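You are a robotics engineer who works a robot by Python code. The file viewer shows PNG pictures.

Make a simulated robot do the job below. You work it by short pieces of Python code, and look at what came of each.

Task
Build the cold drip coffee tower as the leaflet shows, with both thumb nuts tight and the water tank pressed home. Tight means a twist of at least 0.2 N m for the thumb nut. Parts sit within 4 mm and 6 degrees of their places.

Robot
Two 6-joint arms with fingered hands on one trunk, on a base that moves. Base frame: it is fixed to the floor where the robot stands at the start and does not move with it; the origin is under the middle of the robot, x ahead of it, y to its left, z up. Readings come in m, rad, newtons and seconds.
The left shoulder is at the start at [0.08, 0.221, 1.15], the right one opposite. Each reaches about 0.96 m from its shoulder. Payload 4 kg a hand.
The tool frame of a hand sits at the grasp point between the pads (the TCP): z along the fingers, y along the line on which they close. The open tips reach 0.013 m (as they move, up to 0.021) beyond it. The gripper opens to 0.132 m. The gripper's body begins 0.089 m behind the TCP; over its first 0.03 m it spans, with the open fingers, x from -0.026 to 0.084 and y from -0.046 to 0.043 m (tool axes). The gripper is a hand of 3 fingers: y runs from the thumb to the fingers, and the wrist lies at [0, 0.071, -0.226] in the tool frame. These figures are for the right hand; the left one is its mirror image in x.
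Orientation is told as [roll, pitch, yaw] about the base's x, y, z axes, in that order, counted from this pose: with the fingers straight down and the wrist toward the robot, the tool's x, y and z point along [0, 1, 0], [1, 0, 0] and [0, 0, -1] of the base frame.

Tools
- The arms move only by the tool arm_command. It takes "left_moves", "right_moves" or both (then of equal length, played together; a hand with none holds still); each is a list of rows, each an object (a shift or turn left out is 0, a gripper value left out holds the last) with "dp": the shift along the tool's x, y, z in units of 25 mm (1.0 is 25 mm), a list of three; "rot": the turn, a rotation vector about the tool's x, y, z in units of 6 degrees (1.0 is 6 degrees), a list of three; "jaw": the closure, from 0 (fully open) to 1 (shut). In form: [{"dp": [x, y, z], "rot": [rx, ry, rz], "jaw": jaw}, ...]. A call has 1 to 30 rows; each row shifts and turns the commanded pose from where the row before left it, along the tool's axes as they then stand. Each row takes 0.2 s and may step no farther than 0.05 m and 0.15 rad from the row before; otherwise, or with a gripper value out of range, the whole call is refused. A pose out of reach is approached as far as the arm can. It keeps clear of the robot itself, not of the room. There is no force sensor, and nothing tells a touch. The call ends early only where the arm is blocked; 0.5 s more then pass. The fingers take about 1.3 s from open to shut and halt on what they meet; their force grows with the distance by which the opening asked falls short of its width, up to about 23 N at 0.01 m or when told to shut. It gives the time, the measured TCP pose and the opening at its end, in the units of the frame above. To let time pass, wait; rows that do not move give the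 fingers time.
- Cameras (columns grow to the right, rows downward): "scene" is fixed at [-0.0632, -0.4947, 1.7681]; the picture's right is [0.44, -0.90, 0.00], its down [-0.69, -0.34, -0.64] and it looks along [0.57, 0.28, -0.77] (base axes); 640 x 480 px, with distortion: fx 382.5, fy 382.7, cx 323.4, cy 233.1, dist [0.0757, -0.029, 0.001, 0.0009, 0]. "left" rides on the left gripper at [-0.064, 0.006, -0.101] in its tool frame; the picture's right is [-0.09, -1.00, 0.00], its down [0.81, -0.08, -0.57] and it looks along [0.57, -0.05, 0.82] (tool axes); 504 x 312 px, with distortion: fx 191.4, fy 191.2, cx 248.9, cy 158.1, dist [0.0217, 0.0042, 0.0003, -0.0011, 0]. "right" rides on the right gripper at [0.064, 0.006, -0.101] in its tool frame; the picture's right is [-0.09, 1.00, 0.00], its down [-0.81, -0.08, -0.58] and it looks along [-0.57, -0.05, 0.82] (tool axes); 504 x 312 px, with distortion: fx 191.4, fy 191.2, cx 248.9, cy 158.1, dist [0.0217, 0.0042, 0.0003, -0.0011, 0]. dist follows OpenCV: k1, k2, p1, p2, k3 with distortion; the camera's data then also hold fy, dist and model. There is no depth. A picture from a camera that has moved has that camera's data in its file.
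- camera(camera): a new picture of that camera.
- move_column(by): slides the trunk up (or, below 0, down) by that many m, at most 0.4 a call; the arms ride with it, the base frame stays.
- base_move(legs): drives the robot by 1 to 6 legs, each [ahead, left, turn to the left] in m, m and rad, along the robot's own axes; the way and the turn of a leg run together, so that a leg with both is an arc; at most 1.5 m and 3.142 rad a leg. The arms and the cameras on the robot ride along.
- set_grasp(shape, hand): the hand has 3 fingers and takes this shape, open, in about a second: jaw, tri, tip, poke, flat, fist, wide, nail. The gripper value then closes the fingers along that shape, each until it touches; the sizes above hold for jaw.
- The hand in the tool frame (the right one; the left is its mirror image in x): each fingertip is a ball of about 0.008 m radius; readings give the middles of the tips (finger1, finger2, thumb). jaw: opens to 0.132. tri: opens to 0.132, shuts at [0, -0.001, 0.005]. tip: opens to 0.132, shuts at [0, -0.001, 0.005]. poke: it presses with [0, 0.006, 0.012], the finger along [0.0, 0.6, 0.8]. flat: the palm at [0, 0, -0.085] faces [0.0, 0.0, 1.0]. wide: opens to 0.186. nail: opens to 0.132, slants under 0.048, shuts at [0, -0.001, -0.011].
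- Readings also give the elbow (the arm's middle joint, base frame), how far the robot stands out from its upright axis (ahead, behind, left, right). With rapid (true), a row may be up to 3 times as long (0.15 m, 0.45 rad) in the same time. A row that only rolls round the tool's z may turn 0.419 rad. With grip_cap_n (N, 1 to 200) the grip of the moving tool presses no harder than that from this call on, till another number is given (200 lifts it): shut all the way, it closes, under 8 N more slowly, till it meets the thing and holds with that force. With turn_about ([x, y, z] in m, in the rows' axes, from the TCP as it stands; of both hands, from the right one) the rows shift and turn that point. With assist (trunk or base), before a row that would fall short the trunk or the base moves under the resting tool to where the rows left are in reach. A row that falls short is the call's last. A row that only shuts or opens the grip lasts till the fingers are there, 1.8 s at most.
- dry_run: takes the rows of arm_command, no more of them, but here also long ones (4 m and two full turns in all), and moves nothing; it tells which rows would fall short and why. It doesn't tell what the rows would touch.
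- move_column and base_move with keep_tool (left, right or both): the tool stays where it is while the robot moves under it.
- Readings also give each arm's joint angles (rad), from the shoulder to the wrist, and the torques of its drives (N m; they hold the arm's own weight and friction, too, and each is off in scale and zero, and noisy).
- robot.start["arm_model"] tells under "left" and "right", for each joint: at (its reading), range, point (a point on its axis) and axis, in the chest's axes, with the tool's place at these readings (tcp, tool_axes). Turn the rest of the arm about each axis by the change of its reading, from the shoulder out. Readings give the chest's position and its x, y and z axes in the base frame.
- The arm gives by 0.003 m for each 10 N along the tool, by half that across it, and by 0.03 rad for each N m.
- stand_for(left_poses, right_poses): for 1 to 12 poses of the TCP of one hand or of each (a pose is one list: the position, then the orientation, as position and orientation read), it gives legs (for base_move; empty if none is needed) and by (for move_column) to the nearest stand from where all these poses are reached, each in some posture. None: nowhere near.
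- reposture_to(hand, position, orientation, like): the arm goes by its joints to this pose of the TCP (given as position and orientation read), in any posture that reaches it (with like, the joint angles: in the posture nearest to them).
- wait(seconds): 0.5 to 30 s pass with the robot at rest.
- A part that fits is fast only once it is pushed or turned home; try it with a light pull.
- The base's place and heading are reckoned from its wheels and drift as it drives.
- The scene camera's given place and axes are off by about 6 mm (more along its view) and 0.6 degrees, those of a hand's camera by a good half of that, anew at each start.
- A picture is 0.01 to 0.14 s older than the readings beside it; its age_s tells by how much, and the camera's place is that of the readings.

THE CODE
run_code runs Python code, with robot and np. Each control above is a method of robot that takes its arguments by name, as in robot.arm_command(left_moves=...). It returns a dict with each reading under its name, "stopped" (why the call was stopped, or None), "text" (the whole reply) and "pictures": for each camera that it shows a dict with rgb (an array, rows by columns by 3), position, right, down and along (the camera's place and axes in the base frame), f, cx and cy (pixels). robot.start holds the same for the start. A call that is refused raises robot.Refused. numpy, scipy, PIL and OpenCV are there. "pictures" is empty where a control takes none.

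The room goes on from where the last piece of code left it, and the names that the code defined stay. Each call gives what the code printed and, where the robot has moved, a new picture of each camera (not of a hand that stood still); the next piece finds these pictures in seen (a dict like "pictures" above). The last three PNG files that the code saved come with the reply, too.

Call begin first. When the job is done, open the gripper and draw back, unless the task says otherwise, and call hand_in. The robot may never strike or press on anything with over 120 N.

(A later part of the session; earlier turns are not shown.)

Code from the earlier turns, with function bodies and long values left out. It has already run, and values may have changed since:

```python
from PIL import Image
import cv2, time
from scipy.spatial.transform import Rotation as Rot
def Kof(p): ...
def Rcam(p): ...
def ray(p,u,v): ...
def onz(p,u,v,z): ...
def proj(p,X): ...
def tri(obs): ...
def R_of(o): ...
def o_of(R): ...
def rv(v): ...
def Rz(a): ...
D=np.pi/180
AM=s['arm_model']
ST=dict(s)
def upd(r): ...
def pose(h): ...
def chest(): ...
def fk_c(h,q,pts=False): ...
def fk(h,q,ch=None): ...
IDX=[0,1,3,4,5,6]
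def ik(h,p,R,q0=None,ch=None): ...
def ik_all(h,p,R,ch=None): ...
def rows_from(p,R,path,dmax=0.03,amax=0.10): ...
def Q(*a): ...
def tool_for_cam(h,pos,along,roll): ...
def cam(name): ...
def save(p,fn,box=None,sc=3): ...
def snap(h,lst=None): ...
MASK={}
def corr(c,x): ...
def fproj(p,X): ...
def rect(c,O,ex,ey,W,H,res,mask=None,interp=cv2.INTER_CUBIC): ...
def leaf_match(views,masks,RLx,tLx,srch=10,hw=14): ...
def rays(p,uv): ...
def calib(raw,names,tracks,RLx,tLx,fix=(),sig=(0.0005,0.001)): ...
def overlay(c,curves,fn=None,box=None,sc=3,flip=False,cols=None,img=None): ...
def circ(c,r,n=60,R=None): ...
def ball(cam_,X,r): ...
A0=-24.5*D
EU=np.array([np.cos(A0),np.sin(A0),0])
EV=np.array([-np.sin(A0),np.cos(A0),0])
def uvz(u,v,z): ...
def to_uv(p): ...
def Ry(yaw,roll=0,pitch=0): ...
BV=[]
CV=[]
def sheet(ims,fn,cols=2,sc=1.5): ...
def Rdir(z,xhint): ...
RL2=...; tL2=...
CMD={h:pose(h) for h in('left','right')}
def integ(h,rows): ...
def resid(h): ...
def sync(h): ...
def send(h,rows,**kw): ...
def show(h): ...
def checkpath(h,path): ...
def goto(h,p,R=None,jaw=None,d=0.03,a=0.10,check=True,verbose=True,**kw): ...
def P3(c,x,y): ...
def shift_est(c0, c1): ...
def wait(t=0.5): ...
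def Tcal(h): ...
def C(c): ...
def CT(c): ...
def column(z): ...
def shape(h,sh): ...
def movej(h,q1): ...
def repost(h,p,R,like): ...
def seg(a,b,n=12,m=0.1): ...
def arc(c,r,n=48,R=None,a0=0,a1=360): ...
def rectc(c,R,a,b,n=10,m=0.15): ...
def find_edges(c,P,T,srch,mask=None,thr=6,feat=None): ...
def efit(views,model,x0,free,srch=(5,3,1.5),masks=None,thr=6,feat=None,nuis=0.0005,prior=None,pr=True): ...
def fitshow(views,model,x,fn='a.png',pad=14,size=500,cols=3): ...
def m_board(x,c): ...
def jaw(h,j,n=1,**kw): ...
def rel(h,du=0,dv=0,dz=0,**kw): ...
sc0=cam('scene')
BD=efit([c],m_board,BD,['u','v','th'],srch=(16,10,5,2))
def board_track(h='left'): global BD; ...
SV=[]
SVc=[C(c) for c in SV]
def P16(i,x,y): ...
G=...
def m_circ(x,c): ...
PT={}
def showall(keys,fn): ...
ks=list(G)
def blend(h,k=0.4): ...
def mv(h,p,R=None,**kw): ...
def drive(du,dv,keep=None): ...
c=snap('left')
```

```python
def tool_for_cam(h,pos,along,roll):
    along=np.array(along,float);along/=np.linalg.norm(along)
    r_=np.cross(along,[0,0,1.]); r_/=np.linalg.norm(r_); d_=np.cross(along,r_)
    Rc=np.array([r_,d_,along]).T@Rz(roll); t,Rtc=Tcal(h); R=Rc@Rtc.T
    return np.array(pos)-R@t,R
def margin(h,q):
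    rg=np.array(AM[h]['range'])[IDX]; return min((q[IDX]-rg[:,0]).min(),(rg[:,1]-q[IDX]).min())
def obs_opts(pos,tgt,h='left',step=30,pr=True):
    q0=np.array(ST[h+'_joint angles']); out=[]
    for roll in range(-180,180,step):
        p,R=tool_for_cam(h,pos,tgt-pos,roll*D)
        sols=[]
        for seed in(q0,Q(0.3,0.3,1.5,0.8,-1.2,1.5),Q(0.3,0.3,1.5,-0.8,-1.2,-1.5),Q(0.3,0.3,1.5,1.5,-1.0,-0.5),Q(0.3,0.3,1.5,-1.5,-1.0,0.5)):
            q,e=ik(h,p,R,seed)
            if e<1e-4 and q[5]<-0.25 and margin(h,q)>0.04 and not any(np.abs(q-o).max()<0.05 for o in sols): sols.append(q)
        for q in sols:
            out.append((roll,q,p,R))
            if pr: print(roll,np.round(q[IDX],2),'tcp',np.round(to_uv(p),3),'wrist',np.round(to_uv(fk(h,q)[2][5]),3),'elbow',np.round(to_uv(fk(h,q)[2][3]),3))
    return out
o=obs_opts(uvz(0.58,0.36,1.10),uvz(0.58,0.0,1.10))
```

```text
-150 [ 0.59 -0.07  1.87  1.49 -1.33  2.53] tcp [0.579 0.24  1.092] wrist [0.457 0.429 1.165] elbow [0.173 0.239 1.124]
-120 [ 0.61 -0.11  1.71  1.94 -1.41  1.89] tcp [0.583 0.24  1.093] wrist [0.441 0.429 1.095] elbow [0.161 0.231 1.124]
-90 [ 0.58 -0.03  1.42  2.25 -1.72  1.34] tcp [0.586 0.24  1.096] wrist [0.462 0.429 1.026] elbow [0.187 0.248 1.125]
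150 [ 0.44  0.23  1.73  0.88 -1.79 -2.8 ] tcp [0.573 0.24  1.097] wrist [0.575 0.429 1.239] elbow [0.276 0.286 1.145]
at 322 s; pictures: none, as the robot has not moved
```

```python
movej('left',o[0][1]); blend('left')
def upright(c,sc=3,box=None):
    # rotate picture so that world up is up
    ang=np.degrees(np.arctan2(-c['right'][2],-c['down'][2])); im=Image.fromarray(c['rgb'])
    if box: im=im.crop(box)
    im=im.resize((int(im.width*sc),int(im.height*sc)),Image.LANCZOS); return np.array(im.rotate(-ang,Image.BICUBIC,expand=False))
def facing(c,X,w,h_,res=0.0005):
    # resample on the vertical plane through X that faces the camera
    d=X-c['position']; d[2]=0; d/=np.linalg.norm(d); ex=np.cross(d,[0,0,1.]); ey=np.array([0,0,-1.])
    return rect(c,X-ex*w/2-ey*h_/2,ex,ey,int(w/res),int(h_/res),res)[0]
def toolview(c,h,axis='y',res=0.0006):
    p,R=pose(h); ex=R[:,1] if axis=='y' else R[:,0]
    im=rect(c,p-ex*0.15-R[:,2]*0.32,ex,R[:,2],int(0.30/res),int(0.36/res),res)[0].copy()
    for a in np.arange(-0.15,0.151,0.05): cv2.line(im,(int((a+0.15)/res),0),(int((a+0.15)/res),im.shape[0]),(255,0,0),1)
    for a in np.arange(-0.3,0.04,0.05): cv2.line(im,(0,int((a+0.32)/res)),(im.shape[1],int((a+0.32)/res)),(255,0,0),1)
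    return im
mv('right',uvz(0.58,0.04,1.0),Ry(180)); wait()
ims=[];im2=[]
for sh,j in(('jaw',0),('jaw',0.8),('tri',0.8),('tip',0.8),('nail',0.8),('nail',0.55)):
    if ST['right_shape']!=sh: shape('right',sh)
    jaw('right',j,2); ims.append(toolview(C(snap('left')),'right')); im2.append(snap('right'))
sheet(ims,'a.png',3,1); sheet(im2,'b.png',3,1)
```

```text
l uvz [0.5795 0.2421 1.093 ] rpy [ 53.1  34.2 175.9] gap 0.1317 q [ 0.59 -0.07  1.88  1.49 -1.34  2.53] res [0.2 2.2 0.6] [-0.19  0.15 -0.23]
r uvz [0.5785 0.0426 0.9985] rpy [  0.1   0.2 179.8] gap 0.1318 q [-0.63  0.14  1.8  -0.4  -1.37 -2.54] res [-1.5  2.6 -1.5] [-0.06 -0.17 -0.17]
gap 0.1318 [[0.0115, 0.0732, 0.0048], [-0.0123, 0.0743, 0.0047], [-0.0006, -0.0752, 0.0033]]
gap 0.027 [[0.0115, 0.0207, 0.0051], [-0.0117, 0.0208, 0.0053], [-0.001, -0.022, 0.0045]]
tri 0.1318 [[0.0114, 0.0719, 0.0064], [-0.0126, 0.0723, 0.0057], [0.0002, -0.0726, 0.0041]]
gap 0.0257 [[0.0123, 0.0207, 0.0053], [-0.0116, 0.0212, 0.0052], [-0.0004, -0.0212, 0.0037]]
tip 0.1298 [[0.0124, 0.0709, 0.0058], [-0.0115, 0.0716, 0.0057], [0.0, -0.074, 0.0047]]
gap 0.0268 [[0.0121, 0.0204, 0.0039], [-0.0116, 0.0196, 0.0039], [0.0002, -0.0207, 0.0032]]
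nail 0.1317 [[0.012, 0.0723, 0.0063], [-0.0114, 0.0726, 0.0059], [-0.0005, -0.0725, 0.0052]]
gap 0.0265 [[0.0121, 0.0212, -0.0108], [-0.0115, 0.0204, -0.0115], [0.0001, -0.0211, -0.0118]]
gap 0.0594 [[0.0117, 0.0366, -0.0029], [-0.0115, 0.037, -0.0027], [0.0001, -0.039, -0.0045]]
at 340 s; pictures: scene, right, left, a.png, b.png
```

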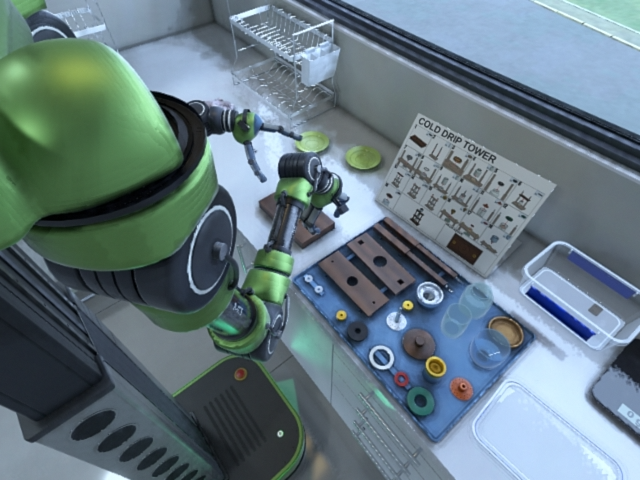

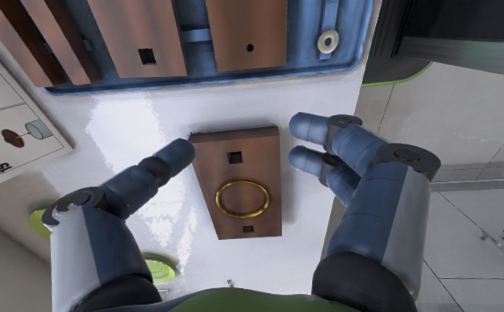

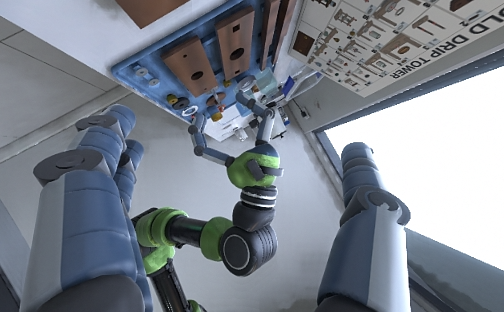

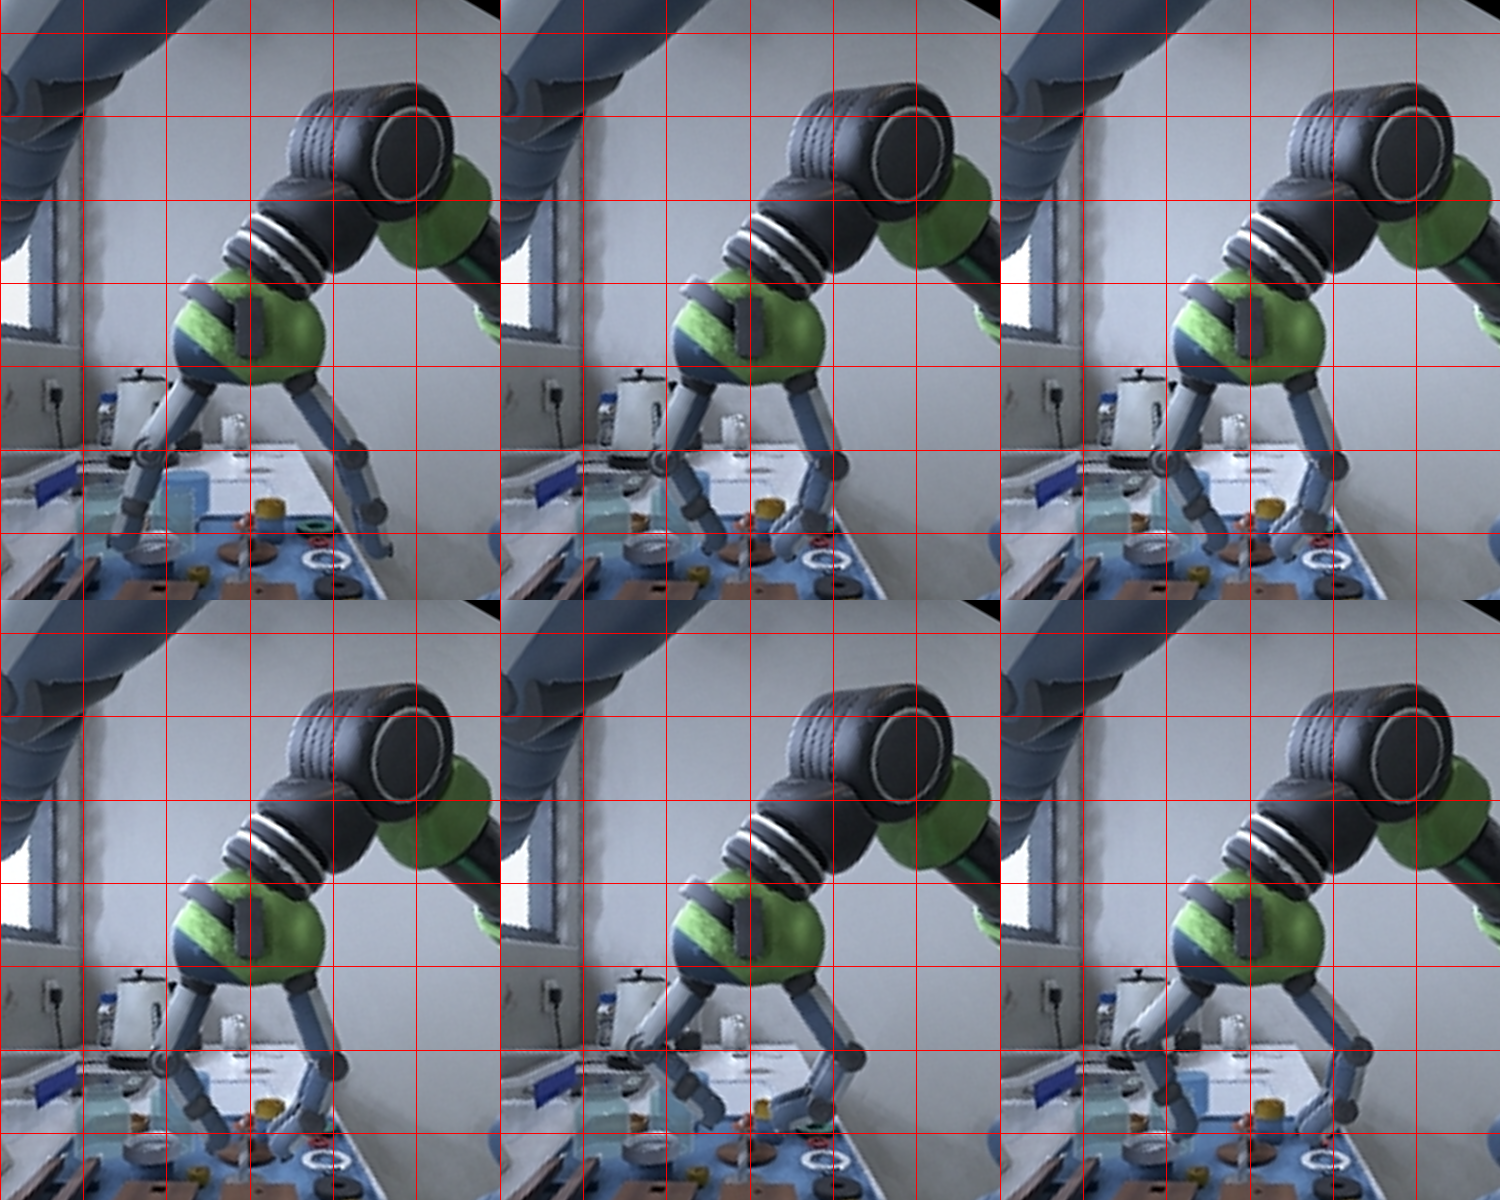

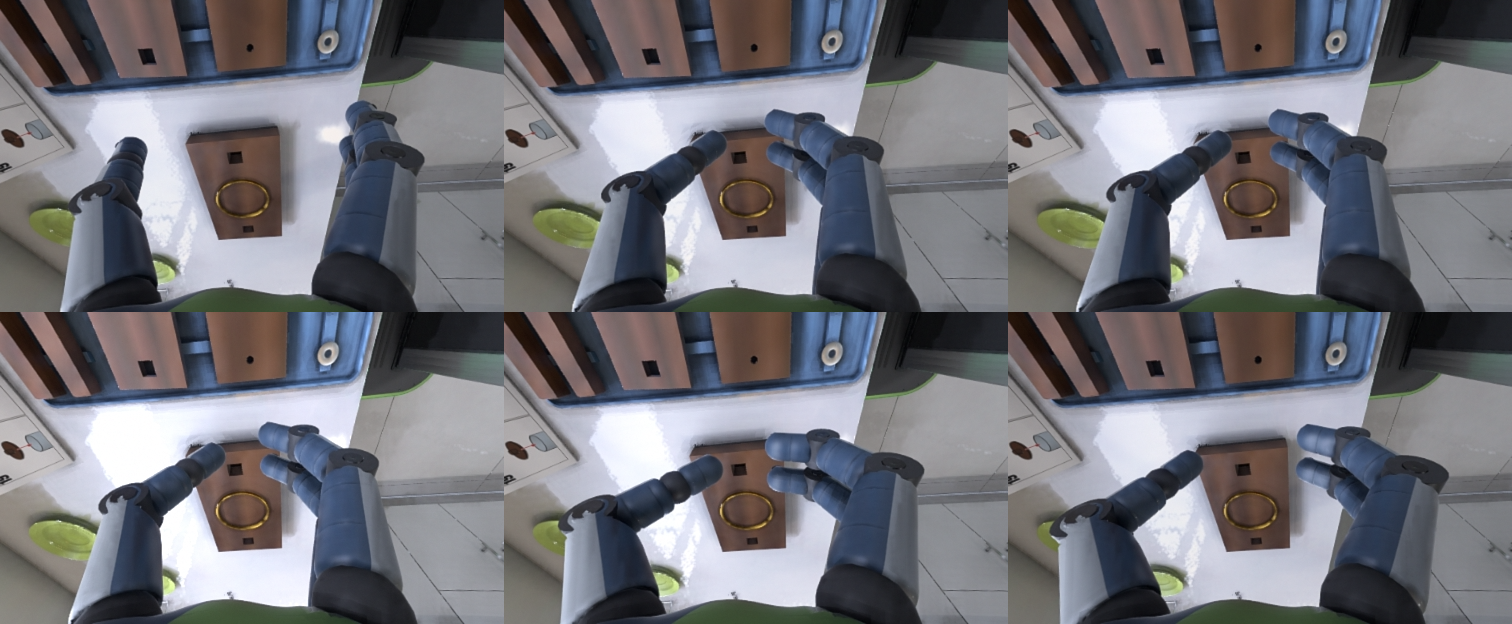

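```python
shape('right','jaw')
mv('left',uvz(0.55,0.34,1.12))
PV=[]
for p,o in(((0.76,0.0,0.97),(180,0,0)),((0.76,-0.10,0.97),(175,0,0)),((0.73,-0.10,0.98),(110,0,0)),((0.74,-0.2,1.0),(150,0,0))):
    try: mv('right',uvz(*p),Ry(*o)); wait(); c=C(snap('right')); c['mask']=MASK['right']; PV.append(c)
    except Exception as e: print(e)
sheet([c['rgb'] for c in PV],'a.png',2,1.6)
sheet([rect(c,uvz(0.84,0.06,0.879),-EV,-EU,720,300,0.0005)[0] for c in PV],'b.png',2,1)
```

```text
jaw 0.1297 [[0.0114, 0.0713, 0.0064], [-0.0117, 0.0704, 0.0058], [0.0004, -0.0736, 0.0044]]
l uvz [0.5476 0.3396 1.1186] rpy [ 53.2  34.2 176. ] gap 0.1317 q [ 0.84  0.05  1.82  1.56 -1.58  2.59] res [-2.4 -0.4 -1.4] [-0.16  0.09 -0.05]
r uvz [0.7597 0.0003 0.9701] rpy [ -0.1   0.1 179.8] gap 0.1319 q [-0.38  0.51  1.18 -0.28 -1.05 -2.7 ] res [-0.3  0.3  0.1] [ 0.06 -0.06 -0.17]
r uvz [ 0.7608 -0.1008  0.9691] rpy [ -0.1  -0.1 175.3] gap 0.1319 q [-0.21  0.43  1.31 -0.21 -1.07 -2.81] res [ 0.8 -0.8 -0.9] [0.12 0.1  0.3 ]
r uvz [ 0.7318 -0.1017  0.9816] rpy [  0.   -0.1 110. ] gap 0.1319 q [-0.31  0.53  1.18 -0.7  -1.65 -1.69] res [ 1.8 -1.7  1.6] [0.05 0.02 0.04]
r uvz [ 0.74   -0.2007  1.0023] rpy [  0.3  -0.1 149.9] gap 0.1319 q [-0.08  0.38  1.48 -0.4  -1.28 -2.53] res [-0.  -0.7  2.3] [-0.27  0.22 -0.14]
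at 352 s; pictures: scene, right, left, a.png, b.png
```

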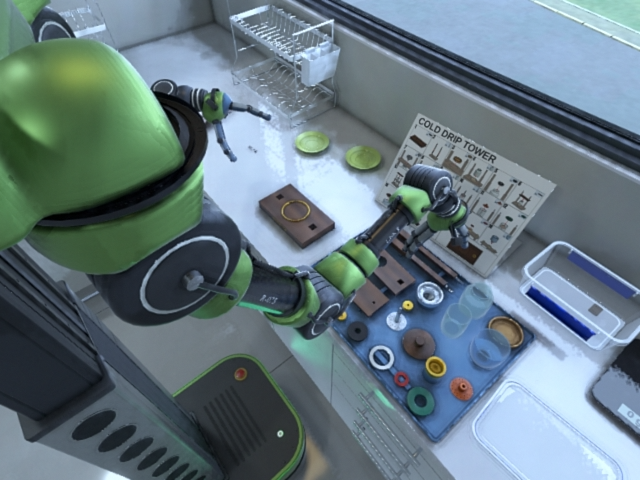

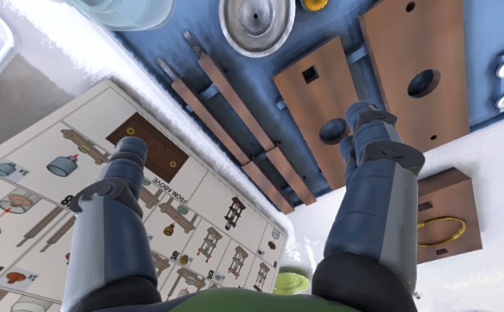

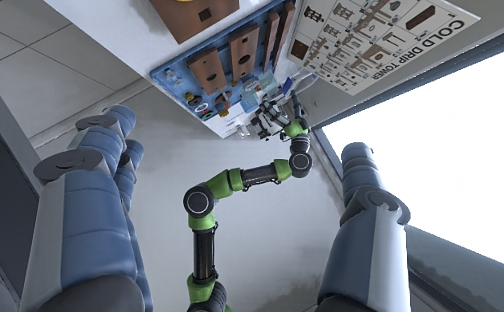

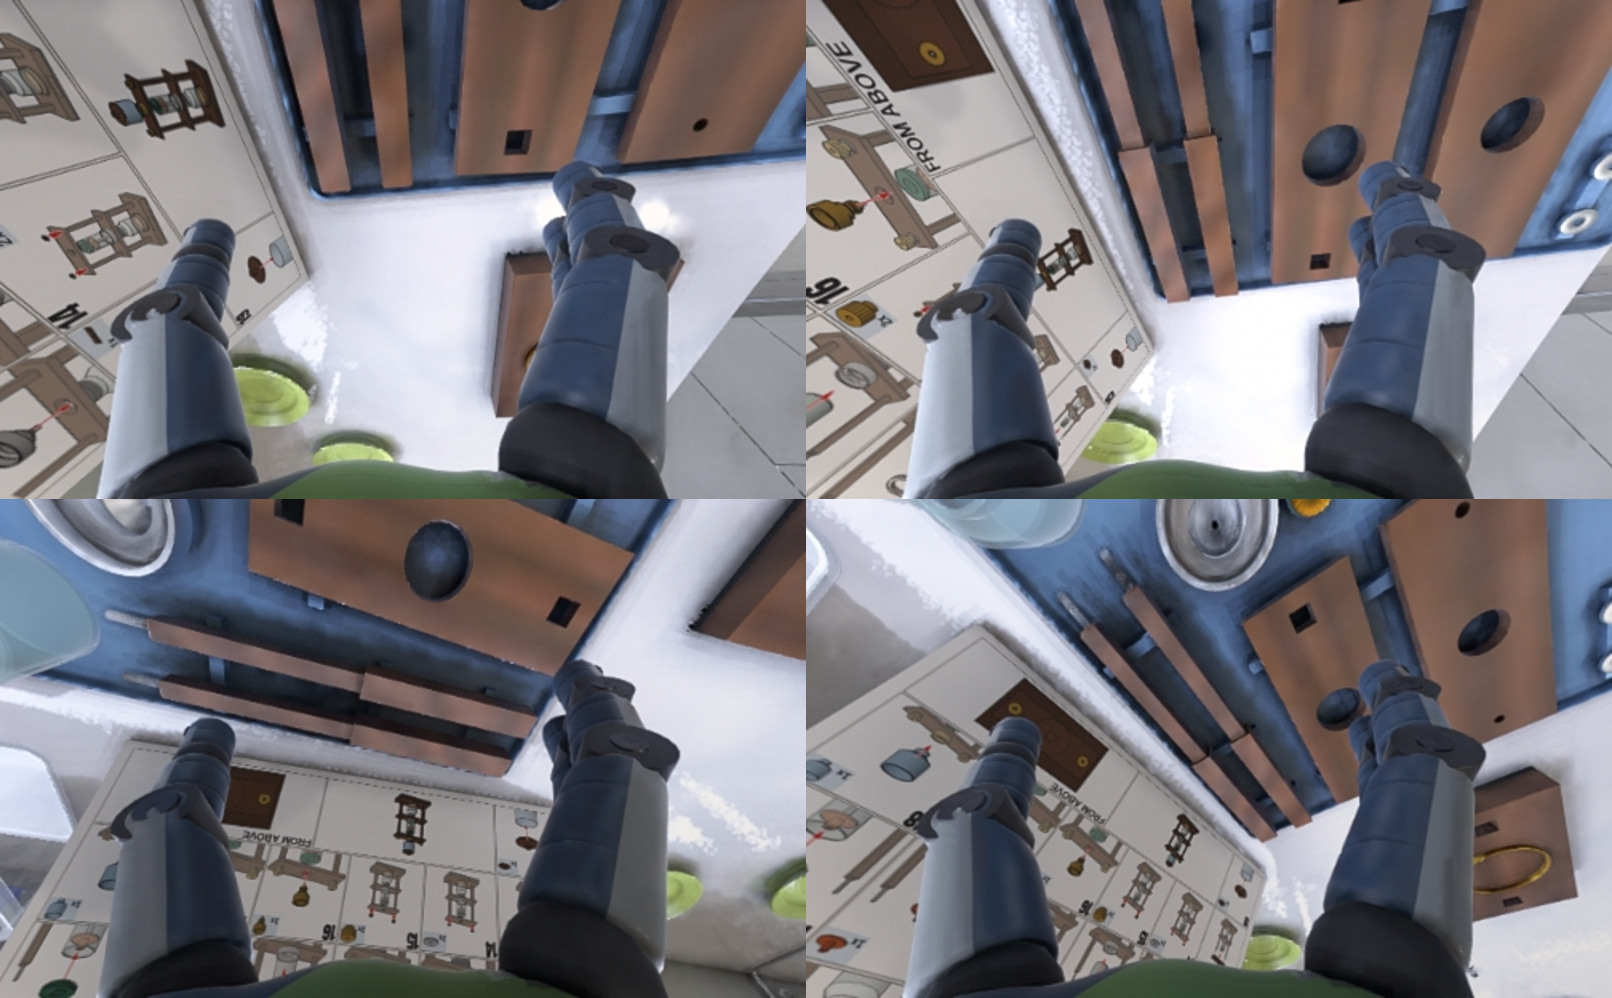

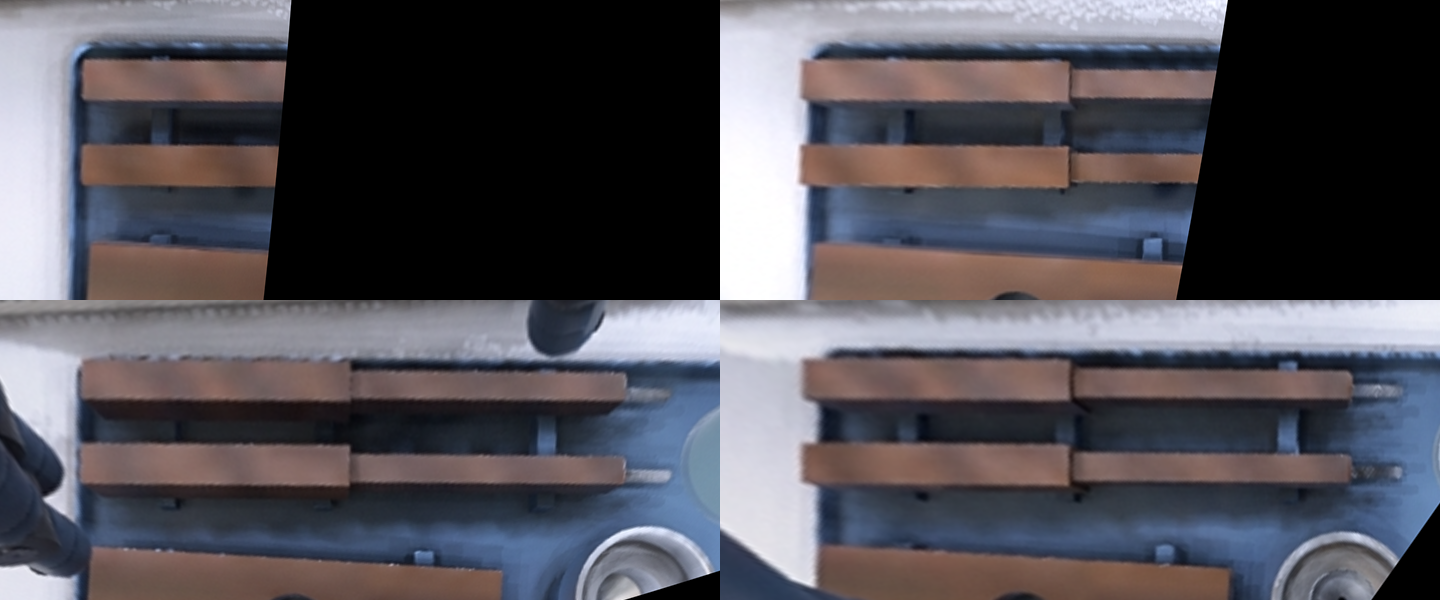

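```python
def box_edges(c,o,R,hx,hy,z0,z1,n=10,caps=(True,True),sil=False,m=0.08,camp=None):
    # box with axis z of R; visible edges
    e=R.T@((c['position'] if camp is None else camp)-o); L=[]
    vx={1:e[0]>hx,-1:e[0]<-hx}; vy={1:e[1]>hy,-1:e[1]<-hy}; vz={0:e[2]<z0,1:e[2]>z1}
    use=lambda a,b:(a!=b) if sil else (a or b)
    for sx in(1,-1):
        for sy in(1,-1):
            if use(vx[sx],vy[sy]): L.append(seg(o+R@[sx*hx,sy*hy,z0],o+R@[sx*hx,sy*hy,z1],n,m))
    for k,z in enumerate((z0,z1)):
        if not caps[k]: continue
        for s_ in(1,-1):
            if use(vx[s_],vz[k]): L.append(seg(o+R@[s_*hx,-hy,z],o+R@[s_*hx,hy,z],5,0.2))
            if use(vy[s_],vz[k]): L.append(seg(o+R@[-hx,s_*hy,z],o+R@[hx,s_*hy,z],5,0.2))
    return L
def m_lying(x,c):
    R=Rz(A0+x['th'])@rv([0,x.get('ro',0),0]); o=uvz(x['u'],x['v'],x['z']); L=[]
    for (w,a,b) in((x['w1'],0,x['l1']),(x['w2'],x['l1'],x['l2'])):
        for s_ in(1,-1): L.append(seg(o+R@[s_*w/2,-a,w/2],o+R@[s_*w/2,-b,w/2],14,0.06))
        L.append(seg(o+R@[-w/2,-b,w/2],o+R@[w/2,-b,w/2],5,0.2))
    L.append(seg(o+R@[-x['w1']/2,0,x['w1']/2],o+R@[x['w1']/2,0,x['w1']/2],5,0.2))
    return L
PO=[]
for u in(0.757,0.7995):
    PO.append(efit(PV,m_lying,dict(u=u,v=0.019,z=0.869,th=0,w1=0.02,w2=0.014,l1=0.134,l2=0.273),['u','v','z','th','w1','w2','l1','l2'],srch=(2.5,1.5,1.5)))
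fitshow(PV,m_lying,PO[0],size=700,cols=2)
```

```text
{'u': 0.758, 'v': 0.0188, 'z': 0.87, 'th': -0.0078, 'w1': 0.0204, 'w2': 0.0143, 'l1': 0.1331, 'l2': 0.2725} n [25, 50, 71, 70] mad [0.13, 0.11, 0.12, 0.01]
{'u': 0.8007, 'v': 0.019, 'z': 0.8691, 'th': -0.008, 'w1': 0.0203, 'w2': 0.0143, 'l1': 0.1335, 'l2': 0.2745} n [26, 52, 68, 71] mad [0.1, 0.12, 0.12, 0.01]
at 352 s; pictures: a.png
```

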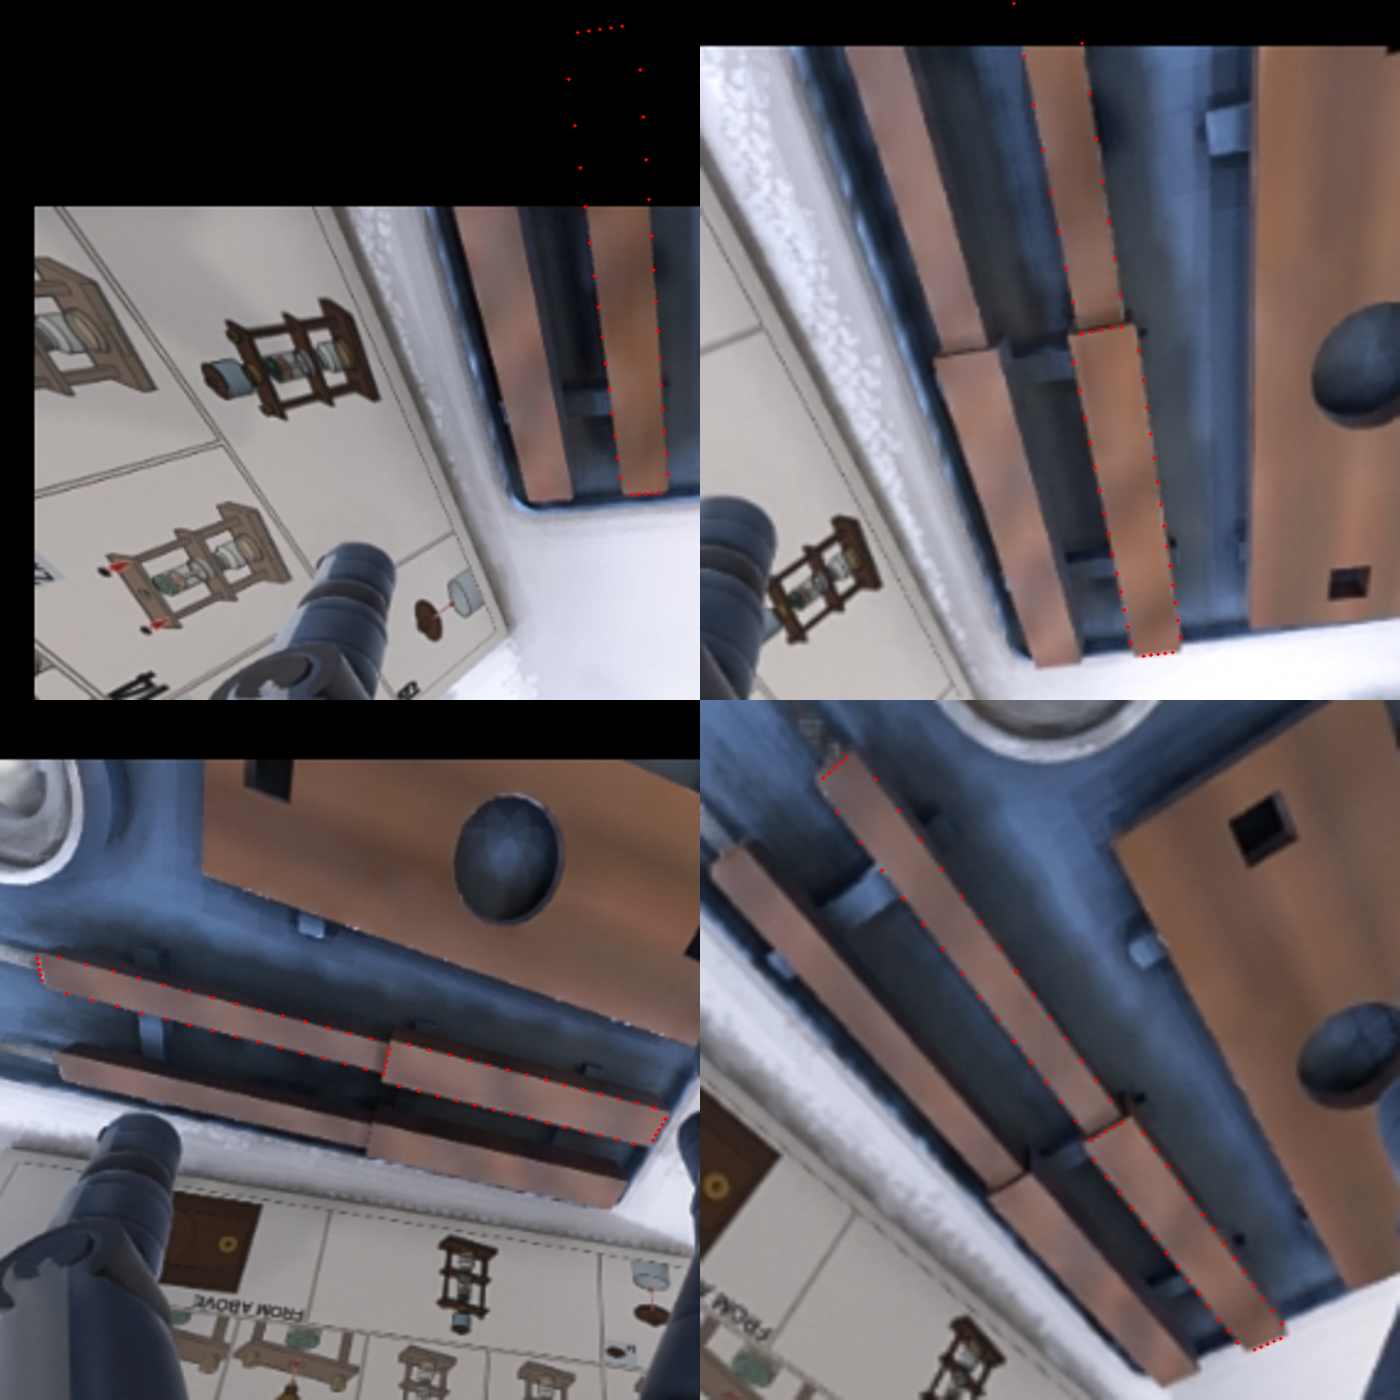

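```python
def m_board(x,c):
    R=Rz(A0+x['th']); o=uvz(x['u'],x['v'],x['z'])
    L=rectc(o,R,x['W'],x['L'],14,0.1)
    for sgn in(-1,1): L+=rectc(o+R@[0,sgn*x['s']/2,0],R,x['h'],x['h'],5,0.2)
    return L
BV2=[]
for p,o in(((0.60,0.12,1.0),(180,0,0)),((0.60,0.16,1.0),(130,0,0))):
    mv('right',uvz(*p),Ry(*o)); wait(); c=C(snap('right')); c['mask']=MASK['right']; BV2.append(c)
BD.update(u=0.602,v=0.218,th=0.01)
BD=efit(BV2,m_board,BD,['u','v','th'],srch=(8,4,2)); BD=efit(BV2,m_board,BD,['u','v','th','z','h'],srch=(1.5,1.5)); fitshow(BV2,m_board,BD,size=700)
def Rup(az,tilt=0): 
    z=uvz(np.cos(az*D),np.sin(az*D),0); R=Rdir(z,[0,0,1]); return R
for v in(0.133,0.303):
    for z in(1.03,0.97):
        print(v,z,[np.round(q[IDX],2).tolist() for q in ik_all('right',uvz(0.602,v,z),Rup(0))])
print(ik('right',uvz(0.757,-0.094,0.8775),Ry(179.5)),ik('right',uvz(0.80,-0.094,0.8775),Ry(179.5)))
```

```text
r uvz [0.5998 0.1217 1.0006] rpy [ -0.2  -0.1 179.9] gap 0.1319 q [-0.73  0.31  1.58 -0.46 -1.36 -2.43] res [-0.2  1.7  0.6] [ 0.17  0.11 -0.11]
r uvz [0.5998 0.1597 0.9993] rpy [  0.1   0.2 129.9] gap 0.1319 q [-0.83  0.55  1.2  -0.71 -1.79 -1.59] res [-0.2 -0.3 -0.7] [-0.21 -0.02 -0.13]
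{'u': 0.6023, 'v': 0.2194, 'th': 0.0146} n [96, 77] mad [0.14, 0.13]
{'u': 0.6024, 'v': 0.2194, 'th': 0.0145, 'z': 0.8789, 'h': 0.0203} n [96, 78] mad [0.13, 0.13]
0.133 1.03 [[-0.9, -0.07, 1.48, -2.24, -0.26, -2.46], [-0.9, -0.07, 1.48, 0.91, 0.26, 0.68]]
0.133 0.97 [[-0.9, -0.01, 1.22, -2.6, -0.41, -2.07], [-0.9, -0.01, 1.22, 0.54, 0.41, 1.07]]
0.303 1.03 [[-1.12, 0.37, 0.91, -2.14, -0.51, -2.51], [-1.12, 0.37, 0.91, 1.01, 0.51, 0.63]]
0.303 0.97 [[-1.12, 0.6, 0.31, -2.51, -0.77, -2.05], [-1.12, 0.59, 0.32, 0.63, 0.77, 1.09]]
(array([-0.2118,  0.4538,  0.    ,  1.0015, -0.2017, -0.7803, -2.8247]), np.float64(3.698020943963398e-08)) (array([-0.196 ,  0.6337,  0.    ,  0.6981, -0.2163, -0.6562, -2.809 ]), np.float64(5.2588335614605874e-08))
at 359 s; pictures: scene, right, a.png
```

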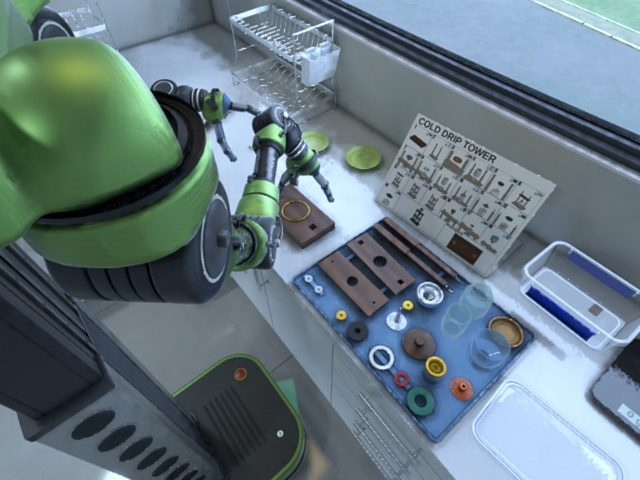

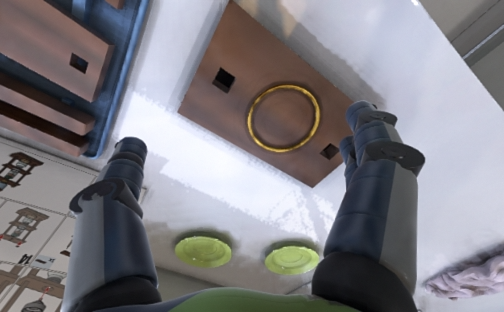

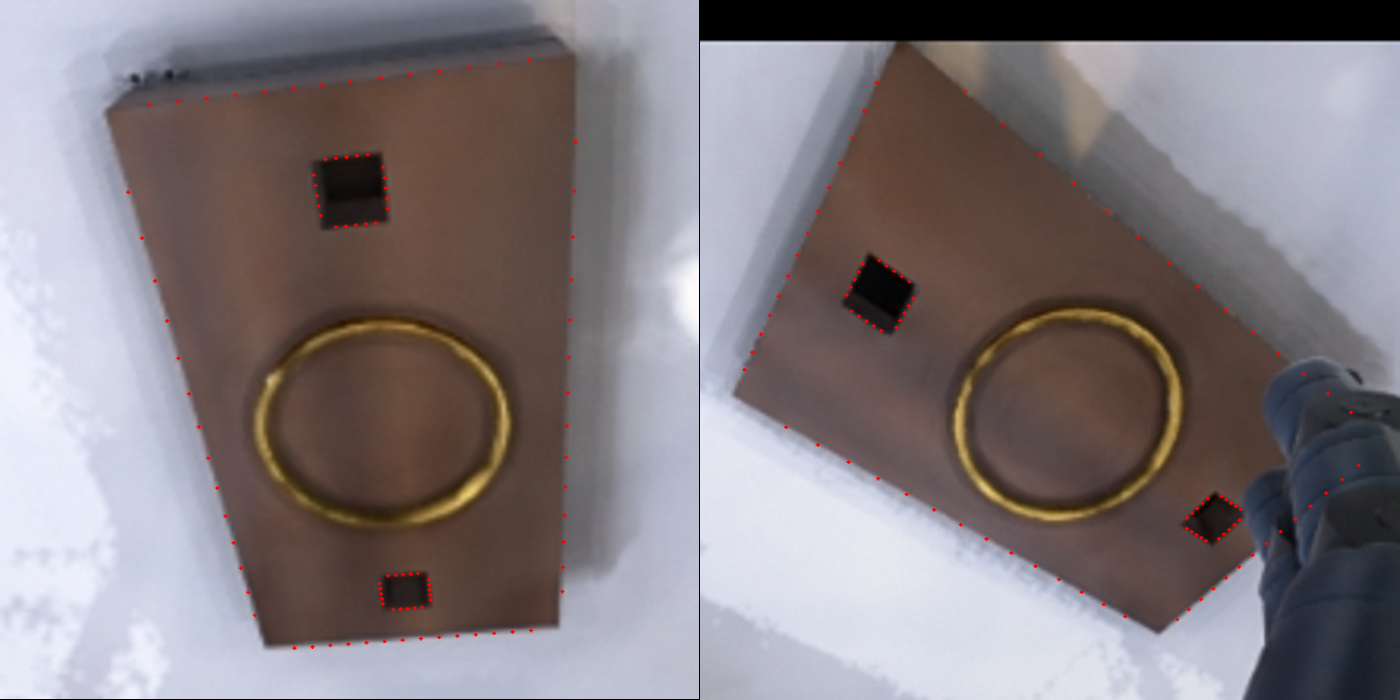

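```python
ims=[]
for c,X in((C(BV[0]),uvz(0.665,0.59,0.85)),(C(BV[2]),uvz(0.665,0.59,0.85)),(BV2[0],uvz(0.655,0.10,0.85)),(BV2[1],uvz(0.655,0.10,0.85)),(PV[2],uvz(0.655,0.10,0.85)),(C(CV[1]),uvz(0.655,0.10,0.85))):
    u,v=fproj(c,X)[0]; ims.append(overlay(c,[],None,(u-30,v-30,u+30,v+30),8))
sheet(ims,'a.png',3,1)
sc1=cam('scene'); sheet([sc0['rgb'][80:260,160:360],sc1['rgb'][80:260,160:360]],'b.png',2,4)
```

```text
at 359 s; pictures: a.png, b.png
```

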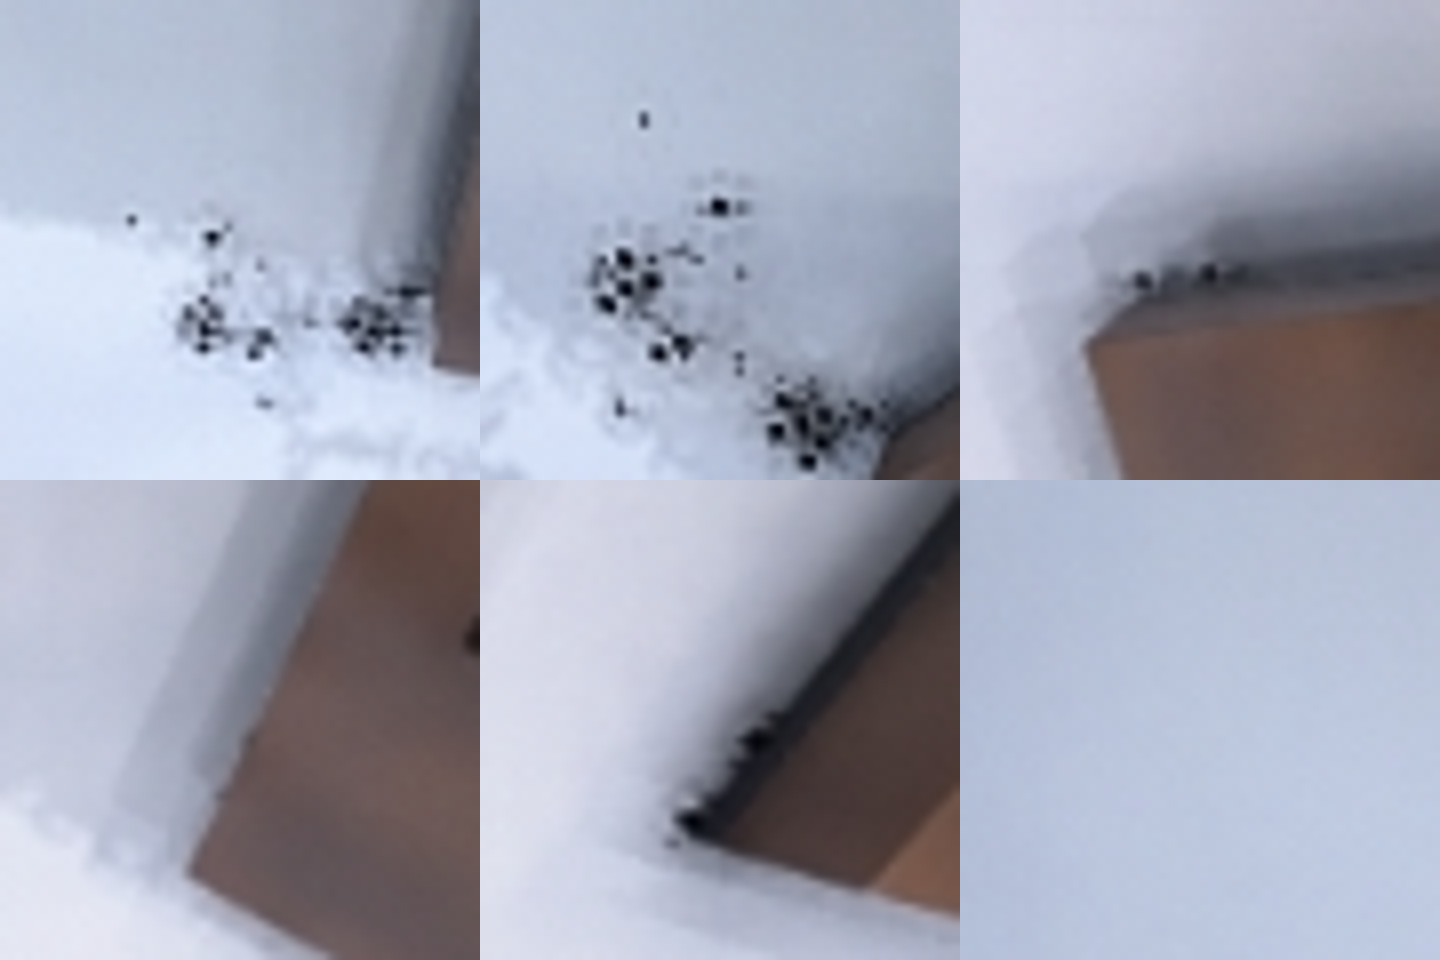

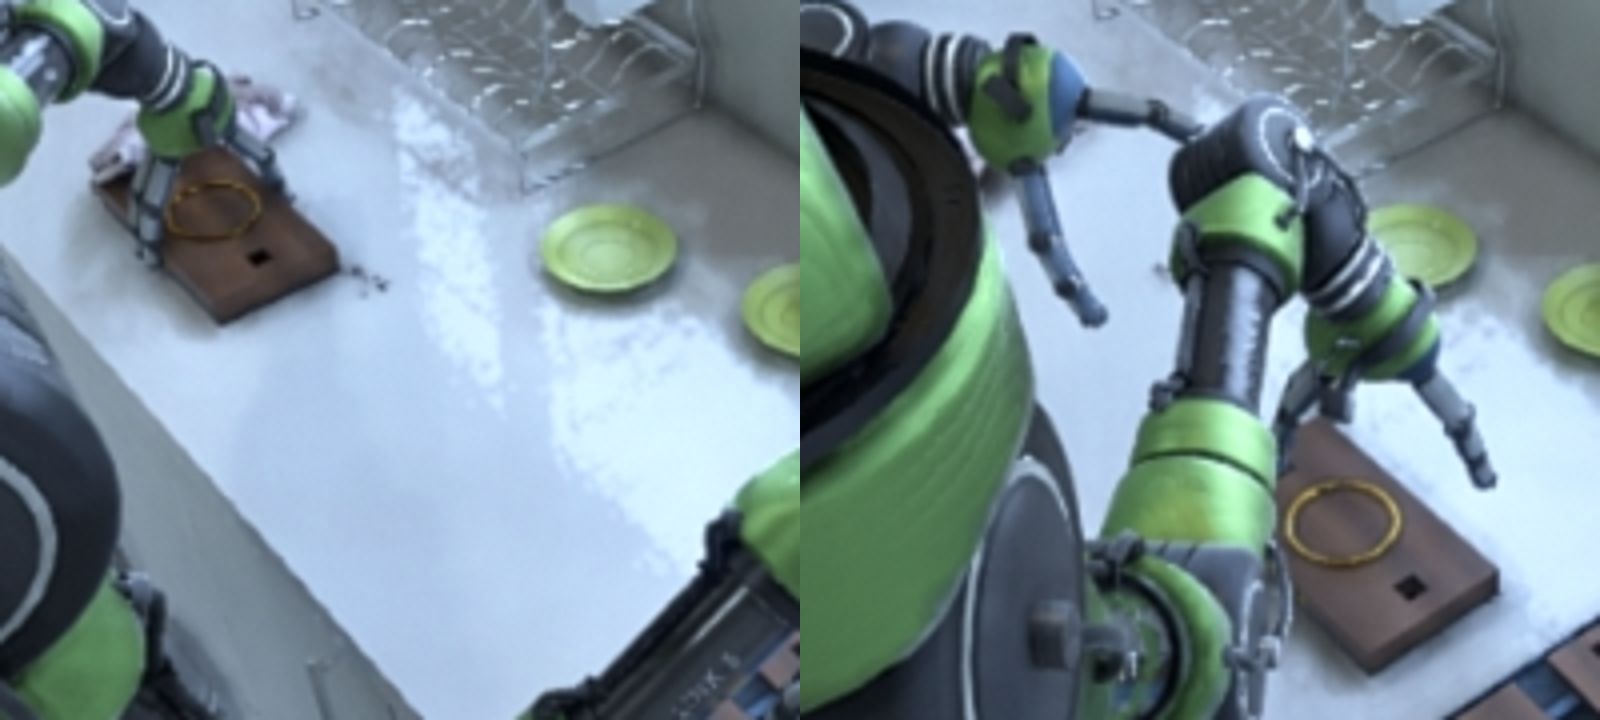

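```python
def hand_spheres(h,q,gap=None):
    p,R,P=fk(h,q); sx=1 if h=='right' else -1; g=(ST[h+'_finger_gap'] if gap is None else gap)/2
    S=[((0,0.016,-0.12),0.032,'palm'),((0,-0.016,-0.12),0.032,'palm'),((0.064*sx,0.006,-0.106),0.024,'cam'),((0.04*sx,0,-0.125),0.02,'cam'),((0,0.018,-0.165),0.035,'neck'),((0,0.042,-0.19),0.04,'neck')]
    ky=0.049+0.19*g
    for x,s_ in((0.012,1),(-0.012,1),(0,-1)):
        tip=np.array([x,s_*(g+0.008),0.005]); kn=np.array([x,s_*ky,-0.043]); bs=np.array([x,s_*0.03,-0.09]); dp=(tip*0.65+kn*0.35)+[0,s_*0.005,0]
        S+=[(tip,0.008,'tip'),(dp,0.010,'dip'),((dp+kn)/2,0.009,'fing'),(kn,0.012,'knuckle'),((kn+bs)/2,0.01,'fing')]
    out=[(p+R@np.array(c),r,n) for c,r,n in S]
    ax=np.cross(P[5]-P[4],P[6]-P[5]); ax/=np.linalg.norm(ax)+1e-9
    out+=[(P[5]+ax*k,0.047,'wrist') for k in(-0.022,0,0.022)]
    out+=[(P[5]+(P[4]-P[5])*t,0.045,'fore') for t in(0.2,0.4,0.6,0.8,1)]+[(P[3],0.075,'elbow')]
    return out
OBS={}   # name -> (a,b,r) capsules or ('box',centre,R,half)
def dist_obs(X,o):
    if isinstance(o[0],str):
        d=np.abs(o[2].T@(X-o[1]))-o[3]; return np.linalg.norm(np.maximum(d,0))+min(d.max(),0)
    a,b,r=o; t=np.clip((X-a)@(b-a)/((b-a)@(b-a)),0,1); return np.linalg.norm(X-a-t*(b-a))-r
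RC=Rz(A0)
OBS['counter']=('box',uvz(0.83,0,0.425),RC,np.array([0.40,2,0.425]))
OBS['leaflet']=('box',tL2+RL2@[0.21,0.148,-0.002],RL2,np.array([0.21,0.149,0.003]))
OBS['rack']=('box',uvz(0.97,0.8,1.02),RC,np.array([0.16,0.22,0.2]))
OBS['board']=('box',uvz(BD['u'],BD['v'],0.865),Rz(A0+BD['th']),np.array([0.065,0.115,0.015]))
for k,ht in(('carafe',0.034),('chamber',0.029),('tank',0.04),('valve',0.022),('funnel',0.034)):
    OBS['t_'+k]=(uvz(PT[k]['u'],PT[k]['v'],0.85),uvz(PT[k]['u'],PT[k]['v'],PT[k]['z']-ht*0.4),ht)
OBS['t_filt']=(uvz(0.584,-0.2416,0.85),uvz(0.584,-0.2416,0.925),0.005)
def clearance(h,qs,gap=None,held=(),skip=(),top=3):
    best={}
    for q in qs:
        p,R,_=fk(h,q)
        for X,r,n in hand_spheres(h,q,gap)+[(p+R@np.array(c),r,'held') for c,r in held]:
            for k,o in OBS.items():
                if k in skip: continue
                d=dist_obs(X,o)-r
                if d<best.get(k,(9,))[0]: best[k]=(d,n)
    return [(k,n,round(float(d),3)) for k,(d,n) in sorted(best.items(),key=lambda t:t[1][0])[:top]]
def jpath(q0,q1,n=12): return [np.array(q0)+(np.array(q1)-np.array(q0))*t for t in np.linspace(0,1,n)]
def qnow(h): return np.array(ST[h+'_joint angles'])
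def hole(i):  # i=+1 left, -1 right
    return uvz(BD['u'],BD['v'],0.880)+Rz(A0+BD['th'])@[0,i*0.085,0]
mv('right',uvz(0.70,-0.09,1.0),Ry(175))
column(1.47)
HELD=[((x,0,0.008),0.014) for x in np.linspace(-0.113,0.185,8)]
qa,e=ik('right',uvz(0.66,-0.06,1.06),Ry(175)); print(qa,e)
qb,e=ik('right',hole(1)+[0,0,0.16],Rup(0.8),Q(-1.12,0.37,0.91,-2.14,-0.51,-2.51)); print(qb,e)
print(ik('right',hole(1)+[0,0,0.085],Rup(0.8),qb))
print(clearance('right',jpath(qa,qb),0.02,HELD))
for q in jpath(qa,qb,6):
    p,R,_=fk('right',q); print(to_uv(p),to_uv(p+R@[-0.113,0,0]),to_uv(p+R@[0.185,0,0]))
o=obs_opts(uvz(0.60,0.55,0.98),hole(1)+[0,0,0.03],step=20)
```

```text
r uvz [ 0.7004 -0.0901  1.0007] rpy [ -0.3  -0.2 175.3] gap 0.1319 q [-0.26  0.29  1.61 -0.23 -1.24 -2.8 ] res [ 0.4 -0.1  0.7] [0.36 0.14 0.3 ]
None [0.0846, -0.0232, 1.4709] [-0.722, 0.118]
[-0.3439  0.3036  0.      1.8641 -0.2732 -1.5192 -2.7863] 1.3633994433967111e-08
[-1.1172  0.3197  0.      1.1056 -1.8948 -0.431  -2.7869] 9.548582348245193e-09
(array([-1.1172,  0.4466,  0.    ,  0.669 , -2.3654, -0.6009, -2.2508]), np.float64(2.0655070604953808e-12))
[('board', 'held', 0.033), ('counter', 'held', 0.063), ('t_chamber', 'held', 0.121)]
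[ 0.66 -0.06  1.06] [0.6698 0.0526 1.06  ] [ 0.6438 -0.2443  1.06  ]
[ 0.6913 -0.0386  1.0393] [0.6958 0.0704 1.0098] [ 0.6839 -0.217   1.0877]
[0.7119 0.0038 1.0401] [0.7074 0.0996 0.9803] [ 0.7191 -0.153   1.1381]
[0.713  0.0793 1.0525] [0.7011 0.1507 0.9658] [ 0.7325 -0.0376  1.1946]
[0.68   0.1862 1.0586] [0.668  0.2238 0.9527] [0.6997 0.1247 1.232 ]
[0.6011 0.3044 1.04  ] [0.6011 0.3044 0.927 ] [0.6011 0.3044 1.225 ]
-180 [ 0.76  0.34  1.29  0.97 -1.51  2.54] tcp [0.596 0.436 0.941] wrist [0.526 0.584 1.112] elbow [0.278 0.345 1.13 ]
-160 [ 0.83  0.29  1.27  1.24 -1.51  2.2 ] tcp [0.599 0.437 0.94 ] wrist [0.49  0.592 1.081] elbow [0.26  0.34  1.122]
-140 [ 0.88  0.29  1.14  1.49 -1.6   1.83] tcp [0.601 0.437 0.94 ] wrist [0.467 0.604 1.04 ] elbow [0.255 0.346 1.123]
-120 [ 0.91  0.37  0.89  1.67 -1.79  1.44] tcp [0.604 0.436 0.94 ] wrist [0.461 0.617 0.994] elbow [0.268 0.369 1.135]
160 [ 0.7   0.43  1.21  0.73 -1.57  2.83] tcp [0.594 0.436 0.943] wrist [0.571 0.579 1.13 ] elbow [0.308 0.357 1.145]
at 363 s; pictures: scene, right, left
```

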